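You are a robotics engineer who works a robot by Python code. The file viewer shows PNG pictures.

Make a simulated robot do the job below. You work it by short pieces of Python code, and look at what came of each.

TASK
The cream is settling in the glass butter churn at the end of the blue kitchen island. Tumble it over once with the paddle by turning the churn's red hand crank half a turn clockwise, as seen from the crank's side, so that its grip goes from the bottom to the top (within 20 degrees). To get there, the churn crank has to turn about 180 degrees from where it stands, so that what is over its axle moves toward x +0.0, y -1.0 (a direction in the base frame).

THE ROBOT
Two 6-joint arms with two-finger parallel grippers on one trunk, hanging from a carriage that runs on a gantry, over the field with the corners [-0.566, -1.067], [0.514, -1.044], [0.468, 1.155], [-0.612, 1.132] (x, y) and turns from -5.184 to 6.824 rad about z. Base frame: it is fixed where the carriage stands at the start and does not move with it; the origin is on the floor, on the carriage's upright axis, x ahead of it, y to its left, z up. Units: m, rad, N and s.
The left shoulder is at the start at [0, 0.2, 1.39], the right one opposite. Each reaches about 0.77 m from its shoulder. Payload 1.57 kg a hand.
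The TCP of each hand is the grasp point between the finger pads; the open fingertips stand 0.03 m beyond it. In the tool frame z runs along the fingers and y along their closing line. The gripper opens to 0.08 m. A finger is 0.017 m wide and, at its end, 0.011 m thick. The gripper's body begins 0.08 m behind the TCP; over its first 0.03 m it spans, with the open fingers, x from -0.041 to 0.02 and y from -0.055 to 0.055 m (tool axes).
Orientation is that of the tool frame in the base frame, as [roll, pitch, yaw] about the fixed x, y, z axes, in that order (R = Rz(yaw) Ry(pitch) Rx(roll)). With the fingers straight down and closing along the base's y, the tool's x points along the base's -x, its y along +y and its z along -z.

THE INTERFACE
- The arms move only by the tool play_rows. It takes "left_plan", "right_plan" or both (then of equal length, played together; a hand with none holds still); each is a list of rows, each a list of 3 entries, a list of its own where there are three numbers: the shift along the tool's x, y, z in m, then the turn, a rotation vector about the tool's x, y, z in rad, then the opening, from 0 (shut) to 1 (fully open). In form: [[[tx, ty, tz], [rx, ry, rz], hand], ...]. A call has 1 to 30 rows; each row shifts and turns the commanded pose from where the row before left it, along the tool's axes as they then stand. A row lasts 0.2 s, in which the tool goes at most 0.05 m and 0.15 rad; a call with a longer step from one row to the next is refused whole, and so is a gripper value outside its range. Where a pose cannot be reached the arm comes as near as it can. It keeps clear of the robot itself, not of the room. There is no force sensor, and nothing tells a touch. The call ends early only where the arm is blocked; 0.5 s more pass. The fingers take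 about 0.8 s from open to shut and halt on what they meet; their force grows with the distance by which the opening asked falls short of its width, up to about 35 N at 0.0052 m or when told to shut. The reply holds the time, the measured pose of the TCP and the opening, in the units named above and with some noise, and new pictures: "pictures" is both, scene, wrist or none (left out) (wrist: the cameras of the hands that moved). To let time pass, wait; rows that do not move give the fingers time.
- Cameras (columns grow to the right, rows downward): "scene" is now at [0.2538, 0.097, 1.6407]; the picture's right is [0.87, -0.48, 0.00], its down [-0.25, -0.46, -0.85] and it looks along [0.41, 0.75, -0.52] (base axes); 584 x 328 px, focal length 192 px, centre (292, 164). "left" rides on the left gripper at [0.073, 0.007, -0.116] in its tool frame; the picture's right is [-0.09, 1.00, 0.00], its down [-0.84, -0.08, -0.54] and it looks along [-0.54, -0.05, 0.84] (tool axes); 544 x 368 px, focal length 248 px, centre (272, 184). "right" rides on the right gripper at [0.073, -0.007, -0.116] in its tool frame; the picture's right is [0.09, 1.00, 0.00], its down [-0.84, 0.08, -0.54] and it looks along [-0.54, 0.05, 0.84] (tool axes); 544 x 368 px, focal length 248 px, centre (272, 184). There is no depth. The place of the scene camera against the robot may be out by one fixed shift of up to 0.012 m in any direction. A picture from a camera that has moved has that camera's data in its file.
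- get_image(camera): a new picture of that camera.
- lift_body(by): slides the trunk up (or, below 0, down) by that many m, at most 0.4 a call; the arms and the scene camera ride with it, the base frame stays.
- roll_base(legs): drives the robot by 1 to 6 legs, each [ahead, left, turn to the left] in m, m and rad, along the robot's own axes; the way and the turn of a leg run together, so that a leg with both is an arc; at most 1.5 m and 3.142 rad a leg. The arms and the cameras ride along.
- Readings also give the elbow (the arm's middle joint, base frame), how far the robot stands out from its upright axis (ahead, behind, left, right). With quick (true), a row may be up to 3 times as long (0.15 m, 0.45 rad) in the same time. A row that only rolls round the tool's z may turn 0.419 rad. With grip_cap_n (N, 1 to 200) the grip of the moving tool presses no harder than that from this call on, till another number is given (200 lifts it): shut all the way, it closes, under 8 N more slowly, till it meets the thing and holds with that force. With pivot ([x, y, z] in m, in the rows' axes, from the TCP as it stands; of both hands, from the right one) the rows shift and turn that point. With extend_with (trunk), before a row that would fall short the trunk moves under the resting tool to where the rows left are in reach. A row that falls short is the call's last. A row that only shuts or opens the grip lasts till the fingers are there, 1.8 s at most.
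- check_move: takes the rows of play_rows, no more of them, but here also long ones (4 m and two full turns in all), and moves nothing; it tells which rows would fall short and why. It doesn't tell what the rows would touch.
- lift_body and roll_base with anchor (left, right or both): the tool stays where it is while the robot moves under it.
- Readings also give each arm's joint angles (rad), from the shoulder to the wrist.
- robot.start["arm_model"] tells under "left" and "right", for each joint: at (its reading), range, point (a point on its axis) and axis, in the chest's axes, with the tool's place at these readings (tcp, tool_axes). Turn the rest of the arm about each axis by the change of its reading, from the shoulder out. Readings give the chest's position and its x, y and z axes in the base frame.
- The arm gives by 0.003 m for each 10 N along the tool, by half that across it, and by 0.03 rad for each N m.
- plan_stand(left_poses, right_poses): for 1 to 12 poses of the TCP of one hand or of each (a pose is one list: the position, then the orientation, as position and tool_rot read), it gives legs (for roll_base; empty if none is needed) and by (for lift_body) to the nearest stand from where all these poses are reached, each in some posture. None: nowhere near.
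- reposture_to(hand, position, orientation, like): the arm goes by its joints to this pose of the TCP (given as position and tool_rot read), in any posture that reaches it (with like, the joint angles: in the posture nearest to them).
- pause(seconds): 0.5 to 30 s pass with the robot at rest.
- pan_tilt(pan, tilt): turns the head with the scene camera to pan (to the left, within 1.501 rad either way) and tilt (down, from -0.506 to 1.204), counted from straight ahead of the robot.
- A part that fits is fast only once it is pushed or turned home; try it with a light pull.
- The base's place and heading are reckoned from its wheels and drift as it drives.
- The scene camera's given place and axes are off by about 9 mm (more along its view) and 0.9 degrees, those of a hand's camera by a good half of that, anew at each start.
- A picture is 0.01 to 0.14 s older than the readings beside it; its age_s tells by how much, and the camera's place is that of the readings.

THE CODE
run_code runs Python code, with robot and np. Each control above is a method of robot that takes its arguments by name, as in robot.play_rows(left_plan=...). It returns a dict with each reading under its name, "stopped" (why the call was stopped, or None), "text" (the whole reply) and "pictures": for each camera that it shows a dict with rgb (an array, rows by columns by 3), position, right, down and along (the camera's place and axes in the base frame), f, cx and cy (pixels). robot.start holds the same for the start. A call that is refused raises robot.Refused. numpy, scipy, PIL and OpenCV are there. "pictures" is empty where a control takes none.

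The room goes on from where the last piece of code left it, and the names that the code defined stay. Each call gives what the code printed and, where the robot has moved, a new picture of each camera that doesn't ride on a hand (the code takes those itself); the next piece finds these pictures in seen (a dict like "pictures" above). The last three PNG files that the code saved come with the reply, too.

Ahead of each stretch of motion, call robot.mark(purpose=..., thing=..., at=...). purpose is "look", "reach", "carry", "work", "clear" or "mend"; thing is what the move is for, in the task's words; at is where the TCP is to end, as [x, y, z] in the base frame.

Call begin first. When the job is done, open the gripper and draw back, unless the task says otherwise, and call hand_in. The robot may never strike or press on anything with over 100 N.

Request:
begin()

```text
The code runs in /workdir/runs/start0.
time_s: 0.0
left_position: [0.52, 0.1993, 1.0402]
left_tool_rot: [-3.141, 1.004, -3.139]
left_grip_width: 0.0802
left_joint angles: [0.0, 0.223, 0.0, 1.74, 0.0, -0.96, 0.0]
left_elbow: [0.0993, 0.201, 1.1041]
right_position: [0.5208, -0.1996, 1.0401]
right_tool_rot: [-3.141, 1.005, 3.141]
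right_grip_width: 0.0799
right_joint angles: [0.0, 0.223, 0.0, 1.742, 0.0, -0.96, 0.0]
right_elbow: [0.1033, -0.1996, 1.1031]
trunk travel left (down, up): [-0.549, 0.087]
robot x, y, heading: [0.0005, 0.0018, -0.002]
stands out: [0.55, 0.094, 0.263, 0.263]
chest position: [-0.0003, -0.0001, 1.3898]
chest axes: [[1.0, 0.0, 0.0], [0.0, 1.0, 0.0], [0.0, 0.0, 1.0]]
head pan, tilt: [1.065, 0.552]
at 0 s; pictures: scene
```

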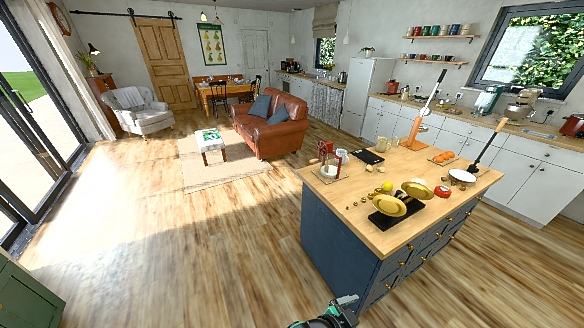

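```python
from PIL import Image
import json
print(robot.start.keys())
print(robot.start['arm_model'])
p=robot.start['pictures']['scene']
print({k:v for k,v in p.items() if k!='rgb'})
im=Image.fromarray(p['rgb'])
im.crop((280,110,400,210)).resize((1200,1000),Image.BICUBIC).save('c.png')
im.resize((1752,984),Image.BICUBIC).save('f.png')
```

```text
dict_keys(['stopped', 'text', 'time_s', 'left_position', 'left_tool_rot', 'left_grip_width', 'left_joint angles', 'left_elbow', 'right_position', 'right_tool_rot', 'right_grip_width', 'right_joint angles', 'right_elbow', 'trunk travel left (down, up)', 'robot x, y, heading', 'stands out', 'chest position', 'chest axes', 'head pan, tilt', 'pictures', 'arm_model'])
{'left': {'at': [0.0, 0.22427, 0.0, 1.7394, -0.00052, -0.95993, 0.00087], 'range': [[-1.8675, 1.8675], [-1.15192, 2.16421], [0.0, 0.0], [0.03491, 2.56563], [-2.86234, 2.86234], [-0.95993, 2.00713], [-3.00197, 3.00197]], 'point': [[0.0, 0.1996, 0.0952], [0.0, 0.1996, 0.0], [0.0202, 0.1996, -0.0886], [0.0999, 0.1996, -0.2879], [0.1822, 0.1996, -0.29], [0.3299, 0.1996, -0.2288], [0.389, 0.1996, -0.2664]], 'axis': [[0.0, 0.0, 1.0], [0.0, -1.0, 0.0], [0.0, 0.0, 0.0], [0.0, -1.0, 0.0], [-0.9239, 0.0, -0.3827], [0.0002, -1.0, -0.0005], [-0.8434, -0.0004, 0.5373]], 'slides': [False, False, False, False, False, False, False], 'tcp': [0.5197, 0.1997, -0.3497], 'tool_axes': [[-0.5373, -0.0005, -0.8434], [-0.0006, 1.0, -0.0002], [0.8434, 0.0004, -0.5373]]}, 'right': {'at': [0.00017, 0.22375, 0.0, 1.74114, 0.00035, -0.95993, -0.00035], 'range': [[-1.8675, 1.8675], [-1.15192, 2.16421], [0.0, 0.0], [0.03491, 2.56563], [-2.86234, 2.86234], [-0.95993, 2.00713], [-3.00197, 3.00197]], 'point': [[0.0, -0.1996, 0.0952], [0.0, -0.1996, 0.0], [0.0202, -0.1996, -0.0886], [0.0998, -0.1996, -0.2879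], [0.1821, -0.1996, -0.2899], [0.3297, -0.1996, -0.2285], [0.3888, -0.1996, -0.266]], 'axis': [[0.0, 0.0, -1.0], [-0.0002, -1.0, 0.0], [0.0, 0.0, 0.0], [-0.0002, -1.0, 0.0], [0.9233, -0.0002, 0.384], [0.0, -1.0, -0.0004], [0.8441, 0.0002, -0.5361]], 'slides': [False, False, False, False, False, False, False], 'tcp': [0.5197, -0.1996, -0.3491], 'tool_axes': [[-0.5361, 0.0, -0.8441], [-0.0002, 1.0, 0.0001], [0.8441, 0.0002, -0.5361]]}}
{'position': array([0.2538, 0.097 , 1.6407]), 'right': array([ 0.8745, -0.485 ,  0.    ]), 'down': array([-0.2538, -0.4577, -0.8521]), 'along': array([ 0.4132,  0.7452, -0.5234]), 'f': 192.1, 'cx': 292.0, 'cy': 164.0, 'age_s': 0.077}
at 0 s; pictures: c.png, f.png
```

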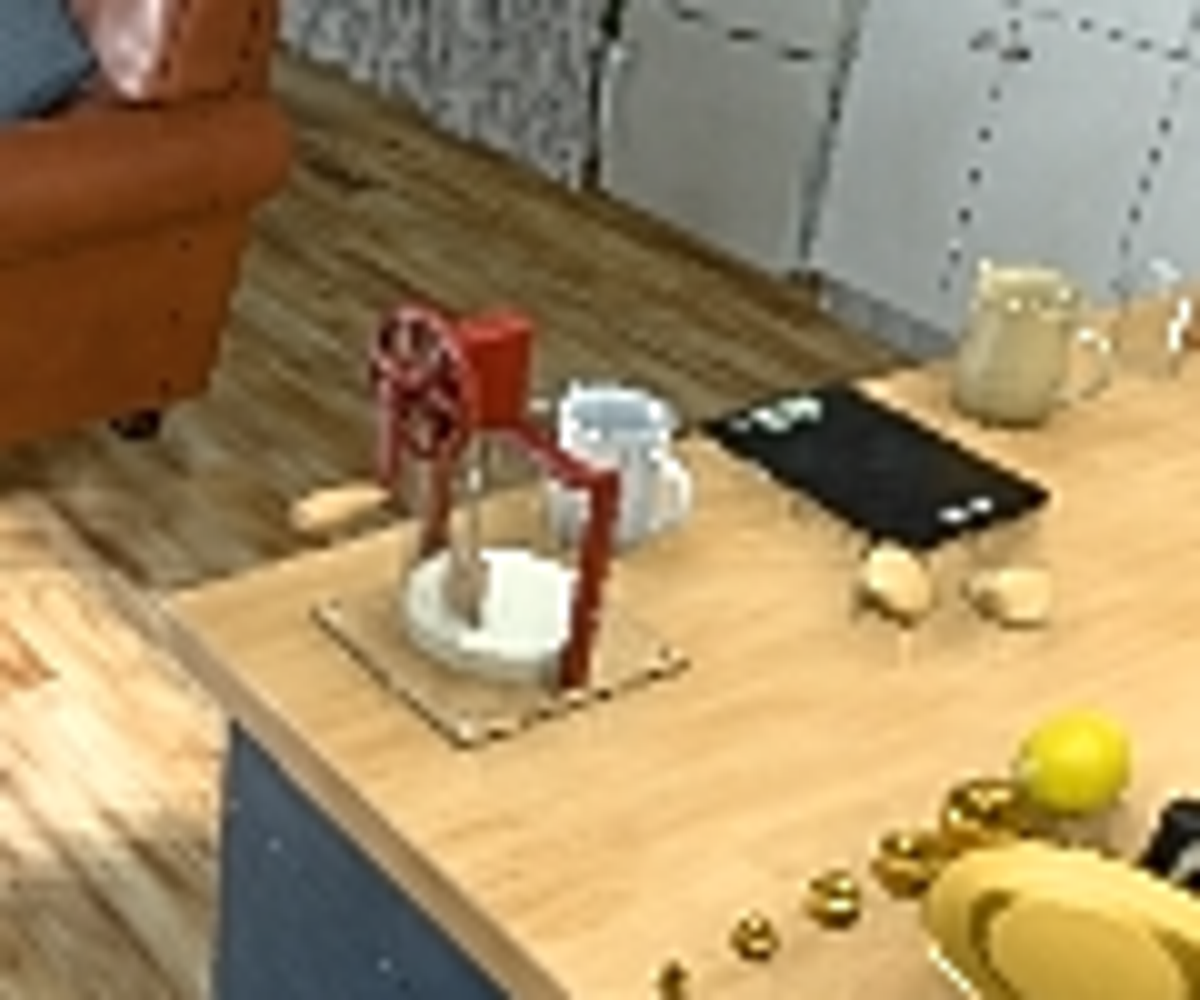

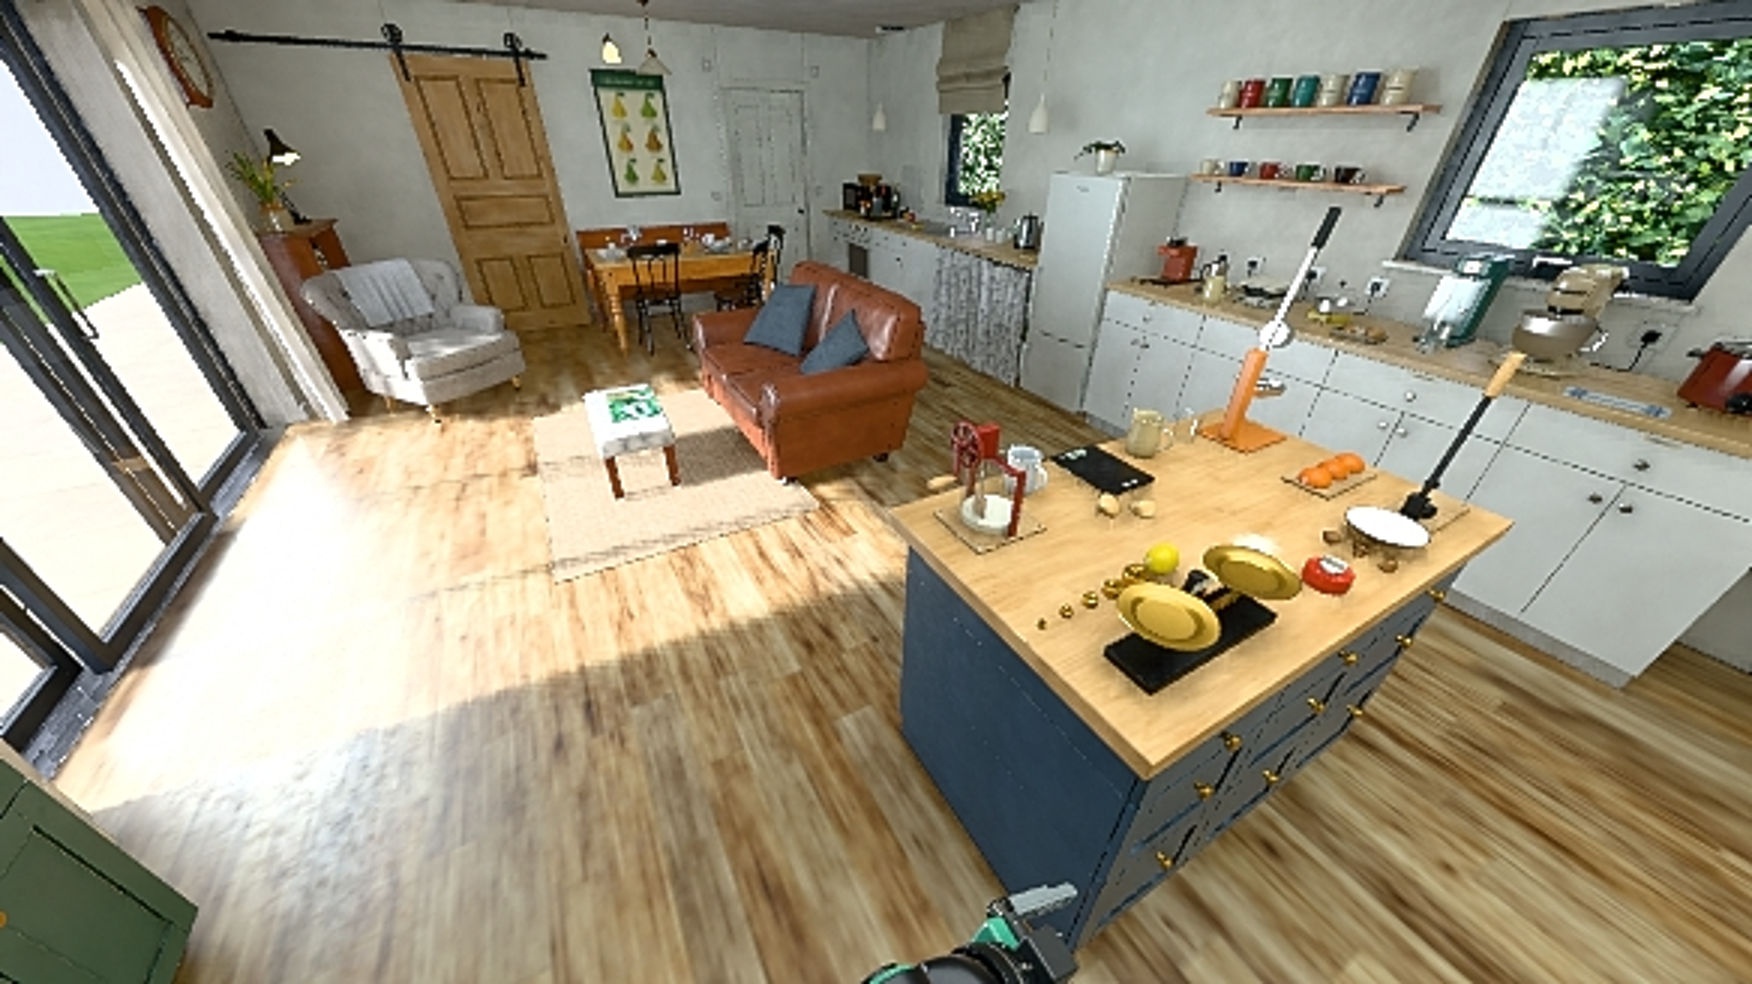

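```python
from scipy.spatial.transform import Rotation as Rot
def ray(p,u,v):
    d=p['along']+p['right']*(u-p['cx'])/p['f']+p['down']*(v-p['cy'])/p['f']
    return np.array(p['position']),d/np.linalg.norm(d)
def onz(p,u,v,z):
    o,d=ray(p,u,v); return o+d*(z-o[2])/d[2]
def proj(p,X):
    d=np.array(X)-p['position']; z=d@p['along']
    return np.array([p['cx']+p['f']*(d@p['right'])/z,p['cy']+p['f']*(d@p['down'])/z])
P0=p
print('floor corner',onz(p,901/3,730/3,0))
for z in (0.85,0.9,0.95):
    print(z,[onz(p,u/3,v/3,z).round(3) for u,v in [(889,510),(1148,768),(1512,521),(905,540)]])
    print('  board',[onz(p,280+u/10,110+v/10,z).round(3) for u,v in [(312,610),(465,745),(690,663)]])
```

```text
floor corner [0.90296073 1.10008972 0.        ]
0.85 [array([0.865, 1.132, 0.85 ]), array([0.852, 0.349, 0.85 ]), array([2.16 , 0.358, 0.85 ]), array([0.834, 1.005, 0.85 ])]
  board [array([0.955, 1.067, 0.85 ]), array([0.953, 0.881, 0.85 ]), array([1.152, 0.88 , 0.85 ])]
0.9 [array([0.826, 1.067, 0.9  ]), array([0.814, 0.333, 0.9  ]), array([2.04 , 0.342, 0.9  ]), array([0.797, 0.948, 0.9  ])]
  board [array([0.91 , 1.005, 0.9  ]), array([0.909, 0.832, 0.9  ]), array([1.095, 0.83 , 0.9  ])]
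0.95 [array([0.788, 1.001, 0.95 ]), array([0.776, 0.317, 0.95 ]), array([1.919, 0.325, 0.95 ]), array([0.761, 0.89 , 0.95 ])]
  board [array([0.866, 0.944, 0.95 ]), array([0.864, 0.782, 0.95 ]), array([1.038, 0.781, 0.95 ])]
at 0 s; pictures: none, as the robot has not moved
```

```python
def ony(p,u,v,y):
    o,d=ray(p,u,v); return o+d*(y-o[1])/d[1]
for y in (0.92,0.95,0.975):
    print(y,[ony(p,280+u/10,110+v/10,y).round(3) for u,v in [(295,517),(385,495),(415,385),(395,370)]])
AM=robot.start['arm_model']
def fk(hand,q):
    m=AM[hand]; R=np.eye(3); t=np.zeros(3)
    pts=[]
    for i in range(7):
        a=np.array(m['axis'][i]); pt=np.array(m['point'][i])
        pts.append(R@pt+t)
        if np.linalg.norm(a)<.5: continue
        Ri=Rot.from_rotvec(a/np.linalg.norm(a)*(q[i]-m['at'][i])).as_matrix()
        t=t+R@(pt-Ri@pt); R=R@Ri
    return R@np.array(m['tcp'])+t, R@np.array(m['tool_axes']).T, pts
from scipy.optimize import least_squares
def ik(hand,P,R,q0):
    idx=[0,1,3,4,5,6]; rg=np.array(AM[hand]['range'])[idx]
    def f(x):
        q=np.zeros(7); q[idx]=x
        p_,R_,_=fk(hand,q)
        return np.r_[(p_-P),0.3*Rot.from_matrix(R_@R.T).as_rotvec(),1e-4*(x-np.array(q0)[idx])]
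    s=least_squares(f,np.clip(np.array(q0)[idx],rg[:,0]+1e-4,rg[:,1]-1e-4),bounds=(rg[:,0],rg[:,1]))
    q=np.zeros(7); q[idx]=s.x
    return q,np.linalg.norm(s.fun[:6])
print(fk('left',AM['left']['at'])[:2])
RH=np.array([[0,0,-1],[0,1,0],[1,0,0]],float).T  # tool z along +x, tool x down
def Rr(a): return Rot.from_rotvec([a,0,0]).as_matrix()@RH
for dx in (0.55,0.6,0.65,0.7):
  for dz in (-0.28,-0.36):
    q=np.array([0,0.3,0,1.0,0,0.4,-1.5]); out=[]
    for th in np.linspace(0,np.pi,5):
        P=np.array([dx,0.2-0.02+0.09*np.sin(th),dz-0.09*np.cos(th)])
        q,e=ik('left',P,Rr(th-np.pi/2),q); out.append((q[[0,1,3,4,5,6]].round(2).tolist(),round(e,3)))
    print(dx,dz); [print('   ',o) for o in out]
```

```text
0.92 [array([0.831, 0.92 , 1.043]), array([0.899, 0.92 , 1.039]), array([0.914, 0.92 , 1.112]), array([0.898, 0.92 , 1.126])]
0.95 [array([0.853, 0.95 , 1.021]), array([0.922, 0.95 , 1.017]), array([0.938, 0.95 , 1.093]), array([0.922, 0.95 , 1.107])]
0.975 [array([0.87 , 0.975, 1.003]), array([0.942, 0.975, 0.999]), array([0.958, 0.975, 1.077]), array([0.941, 0.975, 1.092])]
(array([ 0.5197,  0.1997, -0.3497]), array([[-5.373e-01, -6.000e-04,  8.434e-01],
       [-5.000e-04,  1.000e+00,  4.000e-04],
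       [-8.434e-01, -2.000e-04, -5.373e-01]]))
0.55 -0.28
    ([-0.06, 0.24, 1.12, 0.27, 0.23, 1.3], np.float64(0.0))
    ([0.13, 0.21, 1.27, -0.98, 0.16, 1.76], np.float64(0.0))
    ([0.21, 0.21, 1.54, -2.27, 0.28, 2.29], np.float64(0.0))
    ([0.13, 0.23, 1.79, -2.84, 0.46, 2.08], np.float64(0.0))
    ([0.04, 0.24, 1.84, -2.86, 0.5, 1.33], np.float64(0.031))
0.55 -0.36
    ([-0.06, 0.52, 0.25, 0.08, 0.78, 1.51], np.float64(0.011))
    ([0.14, 0.64, 0.03, -0.17, 0.91, 0.89], np.float64(0.003))
    ([0.22, 0.71, 0.03, -0.3, 0.92, 0.2], np.float64(0.042))
    ([0.15, 0.77, 0.03, -0.21, 0.92, -0.63], np.float64(0.085))
    ([-0.07, 0.8, 0.03, 0.1, 0.91, -1.65], np.float64(0.102))
0.6 -0.28
    ([-0.05, 0.47, 0.73, 0.14, 0.37, 1.44], np.float64(0.0))
    ([0.12, 0.42, 0.94, -0.52, 0.24, 1.29], np.float64(0.0))
    ([0.19, 0.38, 1.28, -2.03, 0.21, 2.04], np.float64(0.0))
    ([0.12, 0.39, 1.54, -2.82, 0.38, 2.06], np.float64(0.0))
    ([0.03, 0.4, 1.59, -2.86, 0.41, 1.32], np.float64(0.029))
0.6 -0.36
    ([-0.05, 0.6, 0.25, 0.08, 0.66, 1.51], np.float64(0.038))
    ([0.11, 0.63, 0.25, -0.18, 0.67, 0.92], np.float64(0.022))
    ([0.19, 0.48, 0.77, -0.53, 0.37, 0.5], np.float64(0.0))
    ([0.12, 0.37, 1.23, -1.82, 0.12, 1.03], np.float64(0.0))
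    ([-0.05, 0.36, 1.36, -0.34, -0.16, -1.23], np.float64(0.0))
0.65 -0.28
    ([-0.05, 0.75, 0.25, 0.09, 0.54, 1.5], np.float64(0.019))
    ([0.1, 0.79, 0.25, -0.2, 0.53, 0.96], np.float64(0.005))
    ([0.16, 0.6, 0.91, -1.2, 0.18, 1.19], np.float64(0.0))
    ([0.1, 0.57, 1.24, -2.72, 0.25, 1.94], np.float64(0.0))
    ([0.01, 0.58, 1.28, -2.86, 0.28, 1.3], np.float64(0.023))
0.65 -0.36
    ([-0.04, 0.67, 0.25, 0.08, 0.55, 1.51], np.float64(0.069))
    ([0.1, 0.7, 0.25, -0.17, 0.55, 0.93], np.float64(0.053))
    ([0.16, 0.77, 0.25, -0.31, 0.54, 0.26], np.float64(0.017))
    ([0.1, 0.6, 0.83, -0.64, 0.17, -0.15], np.float64(0.0))
    ([-0.05, 0.56, 1.01, -1.42, -0.05, -0.15], np.float64(0.0))
0.7 -0.28
    ([-0.04, 0.82, 0.25, 0.09, 0.43, 1.5], np.float64(0.055))
    ([0.09, 0.85, 0.25, -0.2, 0.42, 0.97], np.float64(0.042))
    ([0.15, 0.94, 0.25, -0.38, 0.39, 0.35], np.float64(0.013))
    ([0.09, 0.81, 0.78, -1.71, 0.09, 0.92], np.float64(0.0))
    ([-0.04, 0.79, 0.93, -0.28, -0.15, -1.29], np.float64(0.0))
0.7 -0.36
    ([-0.04, 0.74, 0.25, 0.07, 0.45, 1.51], np.float64(0.102))
    ([0.09, 0.77, 0.25, -0.17, 0.45, 0.93], np.float64(0.087))
    ([0.14, 0.84, 0.25, -0.31, 0.43, 0.27], np.float64(0.053))
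    ([0.09, 0.91, 0.25, -0.23, 0.4, -0.57], np.float64(0.018))
    ([-0.04, 0.95, 0.25, 0.11, 0.37, -1.68], np.float64(0.004))
at 0 s; pictures: none, as the robot has not moved
```

```python
RH=np.array([[0,0,-1],[0,1,0],[1,0,0]],float).T
print(np.linalg.det(RH), RH[:,0],RH[:,2])
def sweep(hand,dx,yc,dz,a0,q0,r=0.09,n=7):
    q=np.array(q0,float); out=[];E=[]
    for th in np.linspace(0,np.pi,n):
        P=np.array([dx,yc+r*np.sin(th),dz-r*np.cos(th)])
        q,e=ik(hand,P,Rr(a0+th),q); out.append(q[[0,1,3,4,5,6]]);E.append(e)
    return np.array(out),max(E)
np.set_printoptions(precision=3,suppress=True,linewidth=150)
for dx,yc,dz in [(0.55,0.0,-0.28),(0.6,0.0,-0.28),(0.55,0.0,-0.22),(0.6,0.0,-0.2),(0.6,0.05,-0.2),(0.55,0.05,-0.28),(0.6,0.0,-0.15)]:
    for q0 in ([0,0.3,0,1.4,0,-0.5,0],[0,0.3,0,1.4,0,0.5,0]):
        o,e=sweep('right',dx,yc,dz,-np.pi/2,q0)
        print(dx,yc,dz,'err',round(e,4)); print(o[[0,3,6]])
```

```text
1.0 [ 0.  0. -1.] [1. 0. 0.]
0.55 0.0 -0.28 err 0.0
[[-0.551  0.514  0.655 -2.138 -0.669  0.682]
 [-0.728  0.623  0.861 -1.668 -0.732  1.7  ]
 [-0.551  0.424  1.597 -0.954 -0.696  2.395]]
0.55 0.0 -0.28 err 0.0
[[-0.551  0.514  0.655 -2.138 -0.669  0.682]
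 [-0.728  0.623  0.861 -1.668 -0.732  1.7  ]
 [-0.551  0.424  1.597 -0.954 -0.696  2.395]]
0.6 0.0 -0.28 err 0.0271
[[-0.482  0.75   0.251 -2.365 -0.699  0.939]
 [-0.655  0.929  0.251 -2.029 -0.736  2.163]
 [-0.489  0.572  1.338 -1.012 -0.587  2.498]]
0.6 0.0 -0.28 err 0.0271
[[-0.482  0.75   0.251 -2.365 -0.699  0.939]
 [-0.655  0.929  0.251 -2.029 -0.736  2.163]
 [-0.489  0.572  1.338 -1.012 -0.587  2.498]]
0.55 0.0 -0.22 err 0.0
[[-0.551  0.397  1.13  -1.642 -0.552  0.083]
 [-0.728  0.598  1.163 -1.362 -0.748  1.29 ]
 [-0.551  0.505  1.731 -0.783 -0.836  2.159]]
0.55 0.0 -0.22 err 0.0
[[-0.551  0.397  1.13  -1.642 -0.552  0.083]
 [-0.728  0.598  1.163 -1.362 -0.748  1.29 ]
 [-0.551  0.505  1.731 -0.783 -0.836  2.159]]
0.6 0.0 -0.2 err 0.0
[[-0.489  0.579  0.9   -1.741 -0.497  0.193]
 [-0.658  0.778  0.901 -1.432 -0.665  1.395]
 [-0.489  0.665  1.518 -0.747 -0.763  2.16 ]]
0.6 0.0 -0.2 err 0.0
[[-0.489  0.579  0.9   -1.741 -0.497  0.193]
 [-0.658  0.778  0.901 -1.432 -0.665  1.395]
 [-0.489  0.665  1.518 -0.747 -0.763  2.16 ]]
0.6 0.05 -0.2 err 0.0112
[[-0.587  0.753  0.563 -1.934 -0.634  0.441]
 [-0.735  1.085  0.251 -1.822 -0.762  1.913]
 [-0.587  0.748  1.35  -0.924 -0.768  2.331]]
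0.6 0.05 -0.2 err 0.0112
[[-0.587  0.753  0.563 -1.934 -0.634  0.441]
 [-0.735  1.085  0.251 -1.822 -0.762  1.913]
 [-0.587  0.748  1.35  -0.924 -0.768  2.331]]
0.55 0.05 -0.28 err 0.0205
[[-0.651  0.729  0.251 -2.199 -0.835  0.834]
 [-0.806  0.924  0.251 -1.923 -0.87   2.094]
 [-0.655  0.518  1.434 -1.119 -0.744  2.559]]
0.55 0.05 -0.28 err 0.0205
[[-0.651  0.729  0.251 -2.199 -0.835  0.834]
 [-0.806  0.924  0.251 -1.923 -0.87   2.094]
 [-0.655  0.518  1.434 -1.119 -0.744  2.559]]
0.6 0.0 -0.15 err 0.0
[[-0.489  0.552  1.161 -1.31  -0.508 -0.297]
 [-0.658  0.794  1.08  -1.201 -0.715  1.097]
 [-0.489  0.753  1.579 -0.657 -0.878  2.029]]
0.6 0.0 -0.15 err 0.0
[[-0.489  0.552  1.161 -1.31  -0.508 -0.297]
 [-0.658  0.794  1.08  -1.201 -0.715  1.097]
 [-0.489  0.753  1.579 -0.657 -0.878  2.029]]
at 0 s; pictures: none, as the robot has not moved
```

```python
robot.mark(purpose="reach",thing="churn's red hand crank",at=[0.76,0.74,1.04])
r=robot.pan_tilt(pan=0.0,tilt=0.9)
r=robot.roll_base(legs=[[0.24,0.94,0.0]])
print(r['text'])
S1=r['pictures']['scene']
L1=robot.get_image(camera='left')['pictures']['left']; R1=robot.get_image(camera='right')['pictures']['right']
for n,q in (('s',S1),('l',L1),('r',R1)):
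    print(n,{k:v for k,v in q.items() if k!='rgb'})
    im=Image.fromarray(q['rgb']); im.resize((im.width*3,im.height*3),Image.BICUBIC).save(n+'.png')
```

```text
time_s: 6.9
left_position: [0.7643, 1.1594, 1.0409]
left_tool_rot: [-3.141, 1.004, -3.141]
left_grip_width: 0.0802
left_joint angles: [0.0, 0.223, 0.0, 1.74, 0.0, -0.96, 0.0]
left_elbow: [0.345, 1.1612, 1.1009]
right_position: [0.7646, 0.7605, 1.0405]
right_tool_rot: [-3.141, 1.005, 3.139]
right_grip_width: 0.0799
right_joint angles: [0.0, 0.223, 0.0, 1.742, 0.0, -0.96, 0.0]
right_elbow: [0.3455, 0.7601, 1.1032]
trunk travel left (down, up): [-0.549, 0.087]
robot x, y, heading: [0.2474, 0.959, -0.005]
stands out: [0.549, 0.094, 0.263, 0.263]
chest position: [0.2448, 0.961, 1.3892]
chest axes: [[1.0, -0.0015, -0.0001], [0.0015, 1.0, -0.0001], [0.0001, 0.0001, 1.0]]
head pan, tilt: [0.0, 0.901]
s {'position': array([0.536, 0.961, 1.605]), 'right': array([-0.002, -1.   ,  0.   ]), 'down': array([-0.784,  0.001, -0.621]), 'along': array([ 0.621, -0.001, -0.784]), 'f': 192.1, 'cx': 292.0, 'cy': 164.0, 'age_s': 0.096}
l {'position': array([0.627, 1.167, 1.041]), 'right': array([0.052, 0.996, 0.077]), 'down': array([-0.008, -0.076,  0.997]), 'along': array([ 0.999, -0.052,  0.004]), 'f': 247.9, 'cx': 272.0, 'cy': 184.0, 'age_s': 0.091}
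r {'position': array([0.628, 0.755, 1.04 ]), 'right': array([-0.048,  0.996, -0.077]), 'down': array([-0.009,  0.077,  0.997]), 'along': array([0.999, 0.048, 0.006]), 'f': 247.9, 'cx': 272.0, 'cy': 184.0, 'age_s': 0.066}
at 7 s; pictures: scene, s.png, l.png, r.png
```

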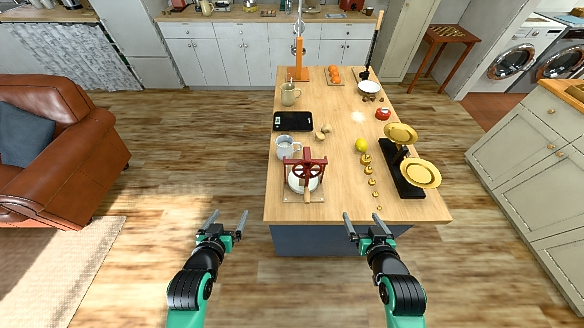

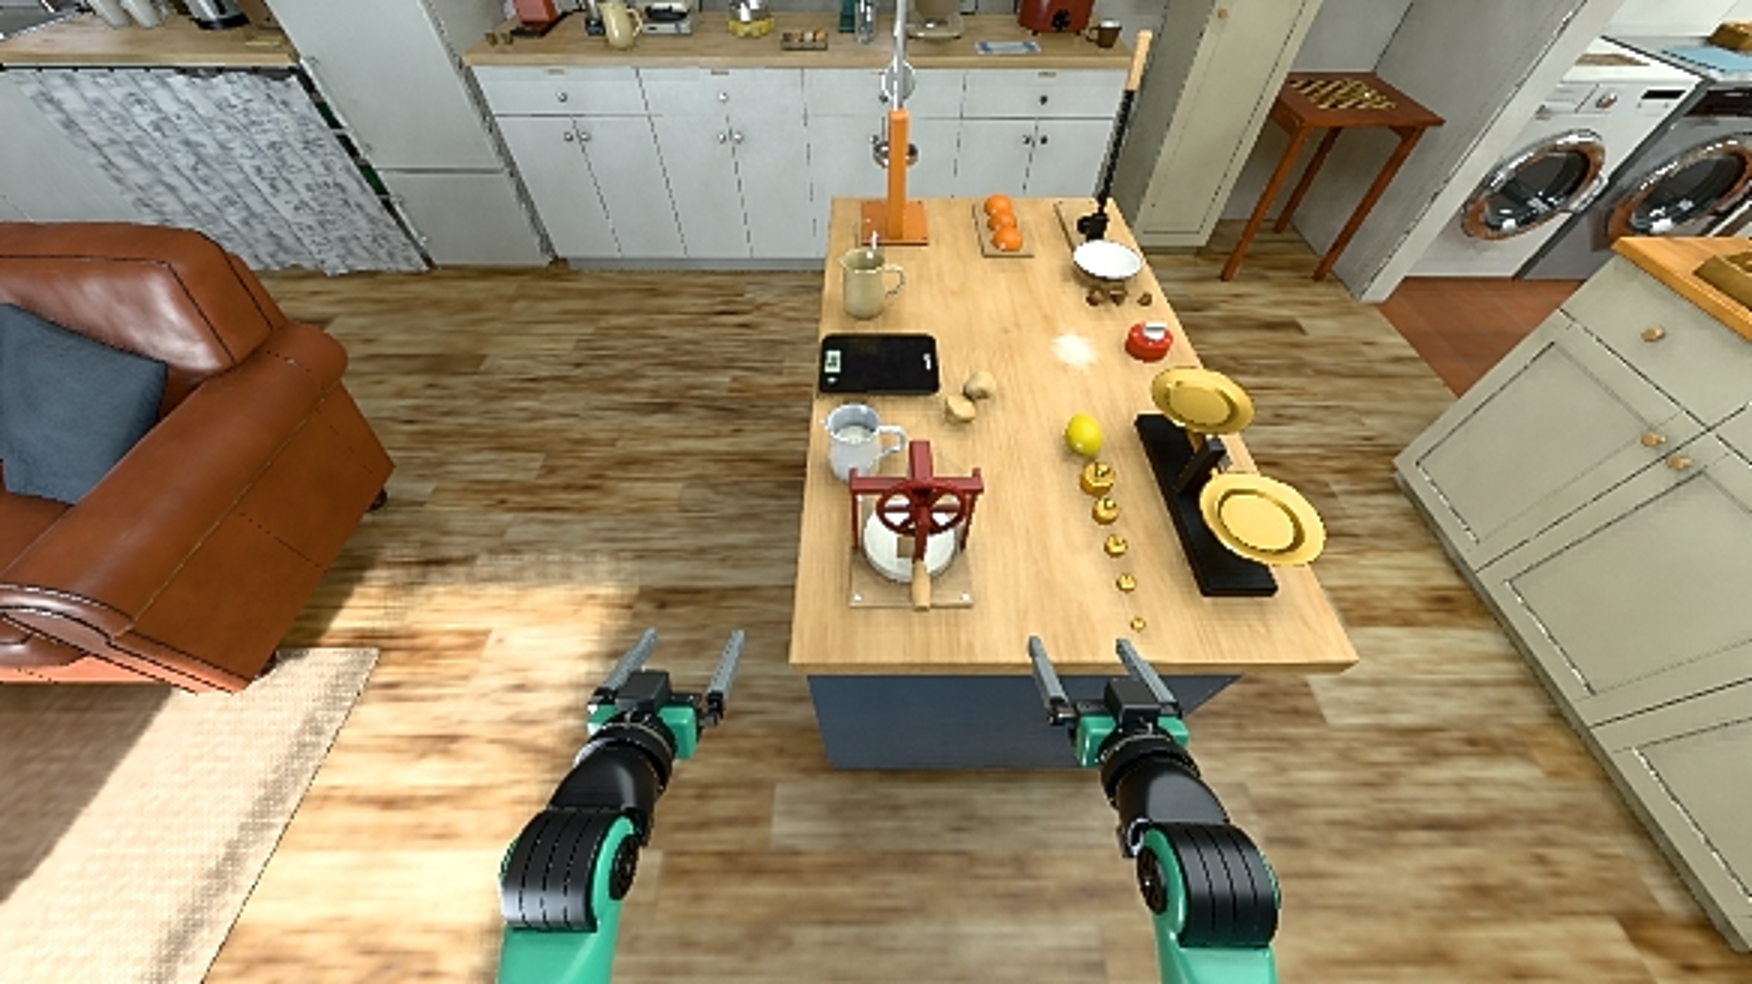

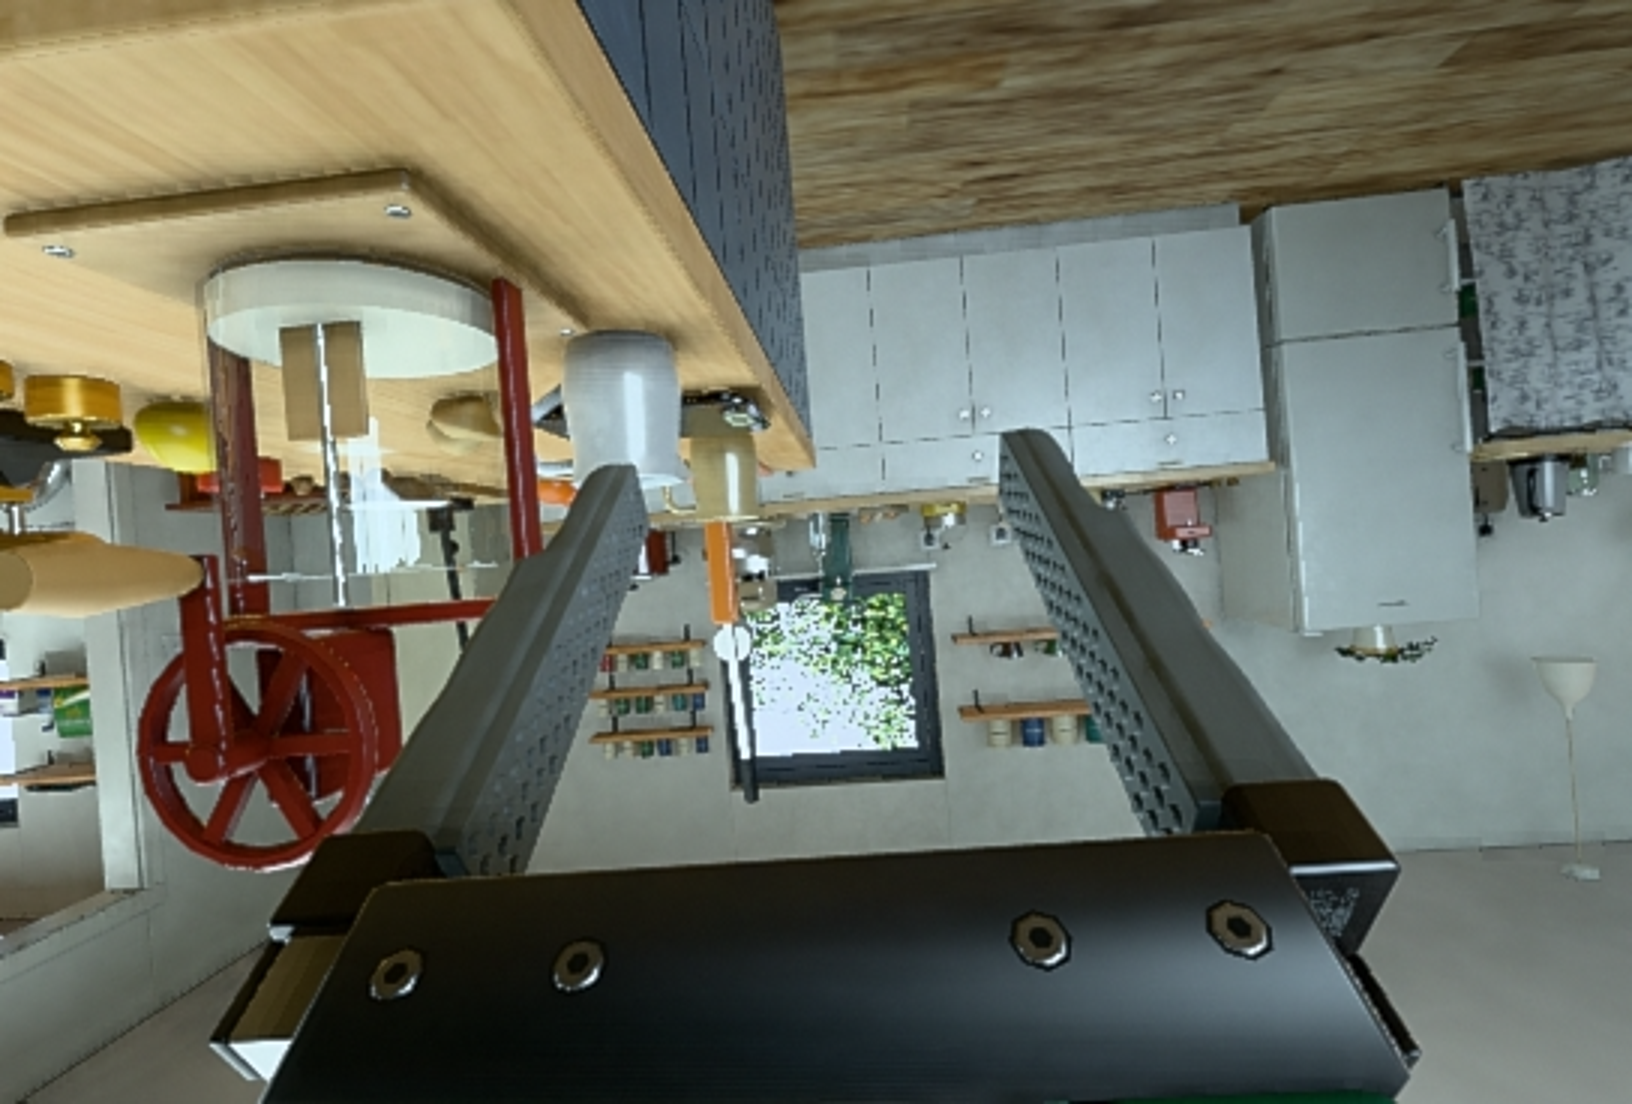

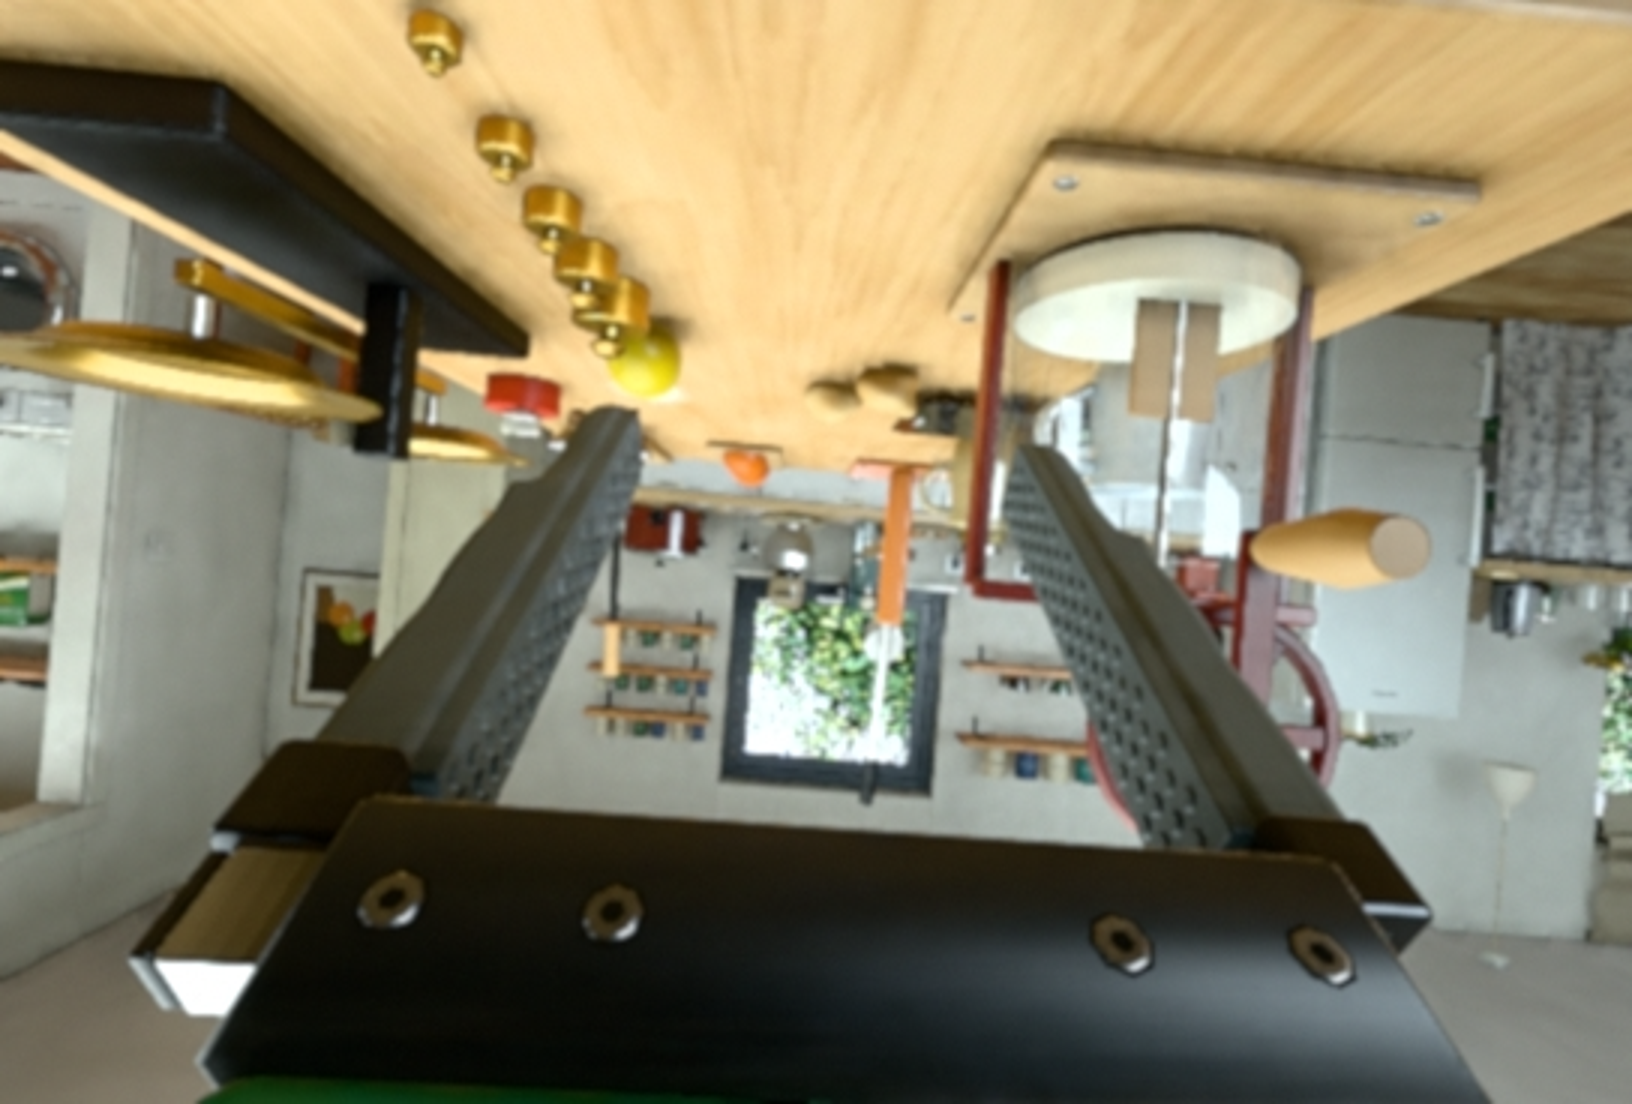

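```python
def stack(cam,n=6):
    ps=[robot.get_image(camera=cam)['pictures'][cam] for _ in range(n)]
    q=dict(ps[0]); q['rgb']=np.mean([a['rgb'].astype(float) for a in ps],0).round().astype(np.uint8)
    for k in ('position','right','down','along'): q[k]=np.mean([a[k] for a in ps],0)
    return q
S1=stack('scene');L1=stack('left');R1=stack('right')
def crop(q,box,s,name,gam=1.0):
    a=(255*(q['rgb']/255.)**gam).astype(np.uint8)
    Image.fromarray(a).crop(box).resize(((box[2]-box[0])*s,(box[3]-box[1])*s),Image.BICUBIC).save(name)
crop(S1,(270,135,345,215),14,'s.png',0.8)
crop(L1,(0,160,150,300),8,'l.png',0.6)
crop(R1,(350,150,500,290),8,'r.png',0.8)
```

```text
at 7 s; pictures: s.png, l.png, r.png
```

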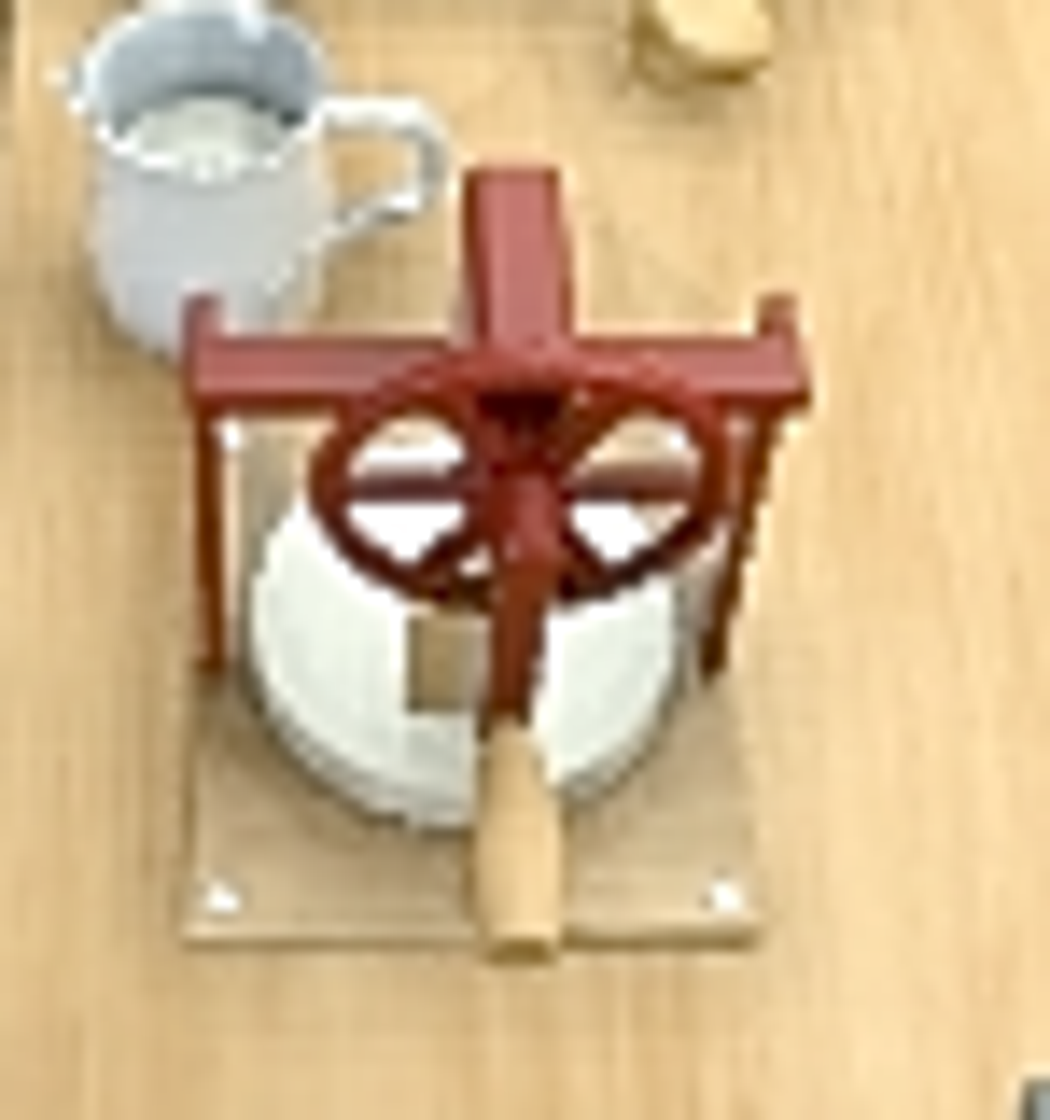

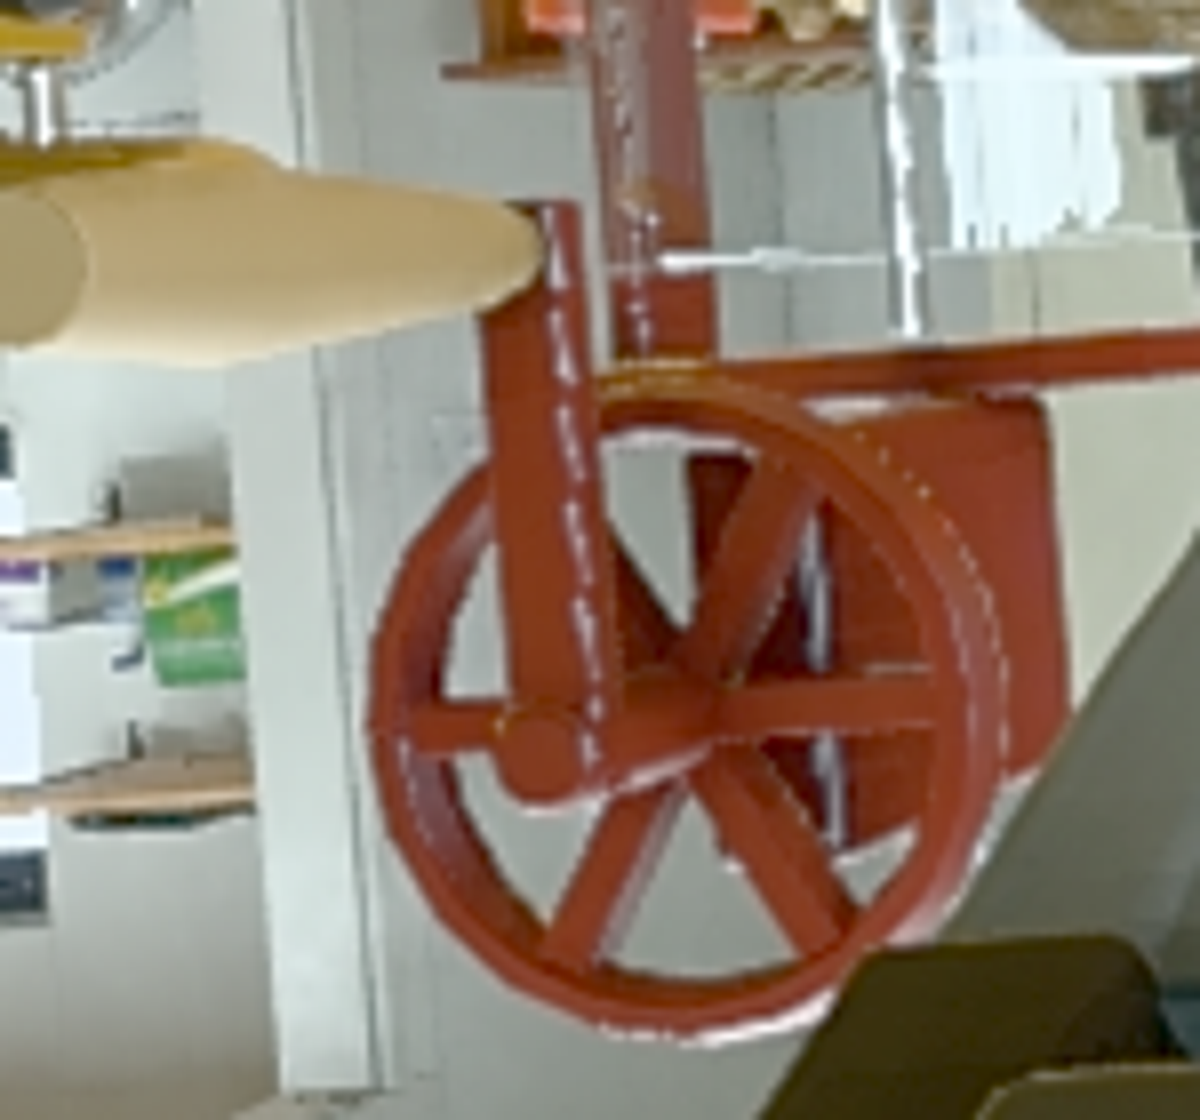

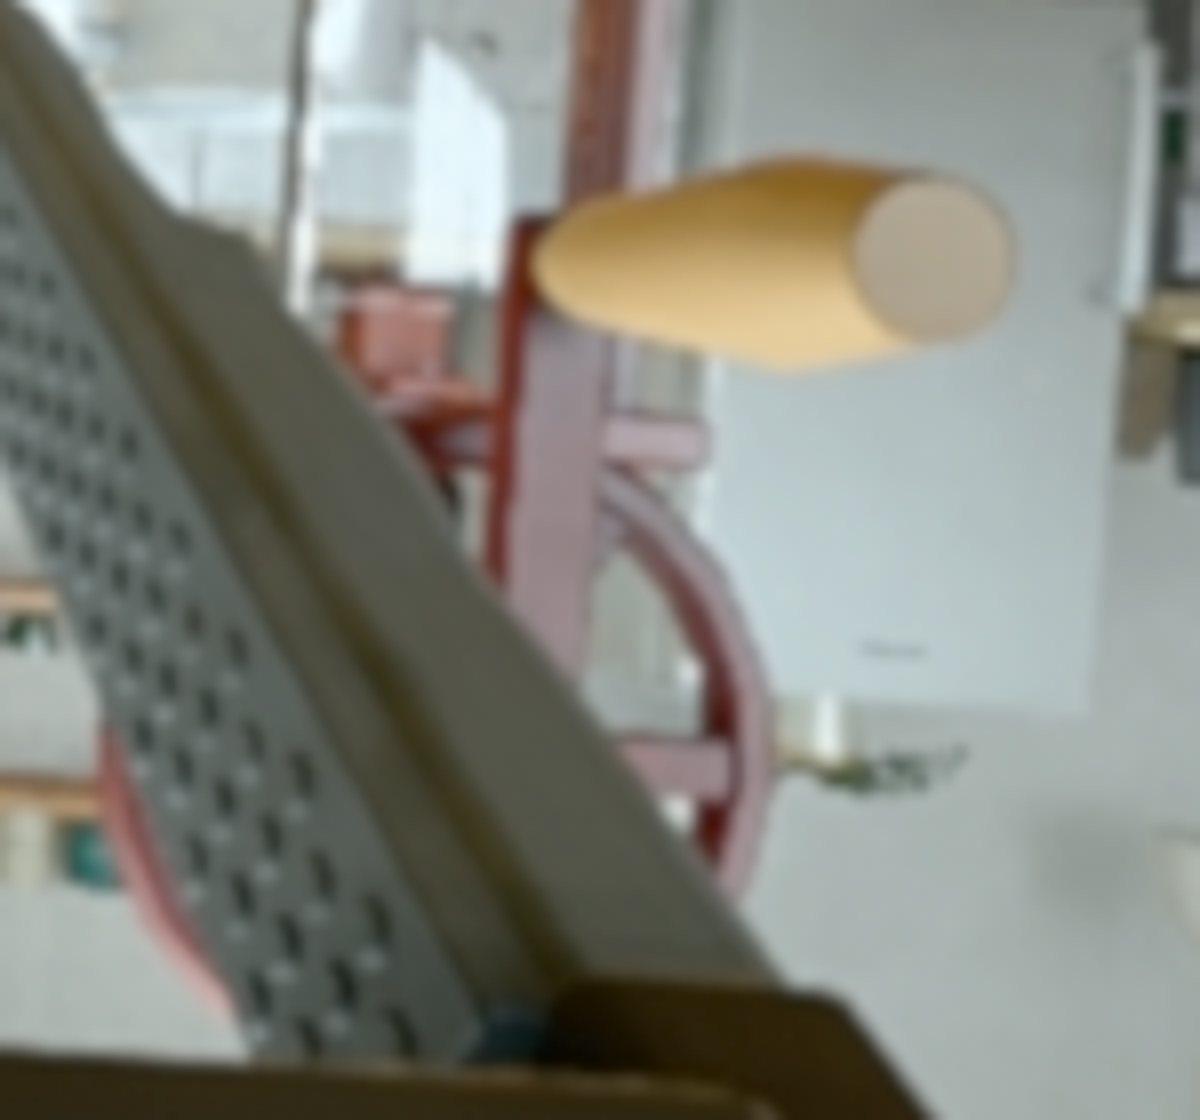

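```python
s14=lambda u,v:(270+u/14,135+v/14); l8=lambda u,v:(u/8,160+v/8); r8=lambda u,v:(350+u/8,150+v/8); t3=lambda u,v:(u/3,v/3)
cams={'S':S1,'L':L1,'R':R1}
obs={
'scr_np':{'L':t3(398,211),'R':t3(1428,218),'S':s14(222,897)},
'scr_nm':{'L':t3(57,251),'R':t3(1065,183),'S':s14(724,895)},
'scr_fp':{'L':t3(566,331),'S':s14(232,435)},
'scr_fm':{'R':t3(967,317),'S':s14(735,430)},
'gend':{'L':l8(17,270),'R':r8(935,260),'S':s14(520,950)},
'groot':{'L':l8(503,255),'R':r8(578,262)},
'hub':{'L':l8(540,755),'S':s14(525,555)},
'wheel':{'L':l8(688,705),'S':s14(520,478)},
'w1':{'L':t3(932,572),'R':t3(947,594)},
'w2':{'L':t3(943,778),'R':t3(933,797)},
'w3':{'L':t3(733,787),'R':t3(722,780)},
'post':{'L':t3(722,622),'R':t3(890,622),'S':t3(898,114)},
'jh':{'L':t3(752,800),'R':t3(866,801)},
}
def tri(o,cams):
    A=np.zeros((3,3));b=np.zeros(3)
    for c,uv in o.items():
        p_,d=ray(cams[c],*uv); M=np.eye(3)-np.outer(d,d); A+=M;b+=M@p_
    return np.linalg.solve(A,b)
for k,o in obs.items():
    X=tri(o,cams); print(k,X,{c:(proj(cams[c],X)-uv).round(1).tolist() for c,uv in o.items()})
def adj(q,x):
    R=Rot.from_rotvec(x[3:]).as_matrix(); w=dict(q); w['position']=q['position']+x[:3]
    for k in('right','down','along'): w[k]=R@q[k]
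    return w
names=list(obs); cn=list(cams)
def res(x):
    C={c:adj(cams[c],x[6*i:6*i+6]) for i,c in enumerate(cn)}
    out=[]
    for i,c in enumerate(cn):
        sp,sr=(0.007,0.009) if c=='S' else (0.003,0.005)
        out+=list(x[6*i:6*i+3]/sp)+list(x[6*i+3:6*i+6]/sr)
    Xs=x[18:].reshape(-1,3)
    for k,X in zip(names,Xs):
        for c,uv in obs[k].items(): out+=list((proj(C[c],X)-uv)/0.5)
    return np.array(out)
x0=np.r_[np.zeros(18),np.concatenate([tri(obs[k],cams) for k in names])]
s=least_squares(res,x0); print(s.cost); print(s.x[:18].reshape(3,6).round(4))
np.set_printoptions(precision=4)
PT=dict(zip(names,s.x[18:].reshape(-1,3)))
for k in names: print(k,PT[k])
```

```text
scr_np [0.912 0.993 0.894] {'L': [-4.0, -0.6], 'R': [-6.2, 1.8], 'S': [-1.8, 0.5]}
scr_nm [0.914 0.847 0.895] {'L': [-5.0, -0.9], 'R': [-6.4, 2.2], 'S': [-2.2, 0.2]}
scr_fp [1.095 0.989 0.887] {'L': [-2.3, -0.9], 'S': [-0.8, -0.5]}
scr_fm [1.066 0.837 0.907] {'R': [-10.1, 4.9], 'S': [-3.6, 2.2]}
gend [0.827 0.918 1.03 ] {'L': [-8.1, -1.3], 'R': [-9.9, 2.6], 'S': [-2.3, 0.3]}
groot [0.884 0.926 1.031] {'L': [-0.3, -2.2], 'R': [-0.2, 2.3]}
hub [0.893 0.913 1.103] {'L': [-3.6, -0.3], 'S': [-0.7, -0.7]}
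wheel [0.917 0.913 1.102] {'L': [-4.3, -0.5], 'S': [-1.0, -0.9]}
w1 [3.795 1.484 1.185] {'L': [0.0, 0.8], 'R': [0.1, -0.7]}
w2 [3.596 1.446 1.997] {'L': [0.1, 0.9], 'R': [0.1, -0.9]}
w3 [3.659 0.591 2.002] {'L': [-0.0, 0.8], 'R': [0.1, -0.8]}
post [1.869 0.932 1.156] {'L': [-0.5, 1.0], 'R': [-3.1, -0.0], 'S': [-3.0, 1.2]}
jh [1.97  0.945 1.49 ] {'L': [0.0, 0.4], 'R': [0.0, -0.4]}
28.424677719916065
[[ 0.008  0.002 -0.012  0.013  0.003  0.014]
 [-0.001  0.003 -0.002  0.003 -0.005 -0.   ]
 [-0.    -0.003  0.004 -0.003  0.002 -0.004]]
scr_np [0.916  0.9984 0.892 ]
scr_nm [0.9183 0.851  0.8921]
scr_fp [1.0816 1.0015 0.8934]
scr_fm [1.0743 0.849  0.8976]
gend [0.829  0.9238 1.0305]
groot [0.8876 0.9243 1.0312]
hub [0.8879 0.9231 1.101 ]
wheel [0.9113 0.9248 1.1004]
w1 [3.9484 1.5012 1.1972]
w2 [3.6969 1.4548 2.0342]
w3 [3.7546 0.572  2.0376]
post [1.8553 0.9384 1.1537]
jh [1.9983 0.9411 1.5021]
at 7 s; pictures: none, as the robot has not moved
```

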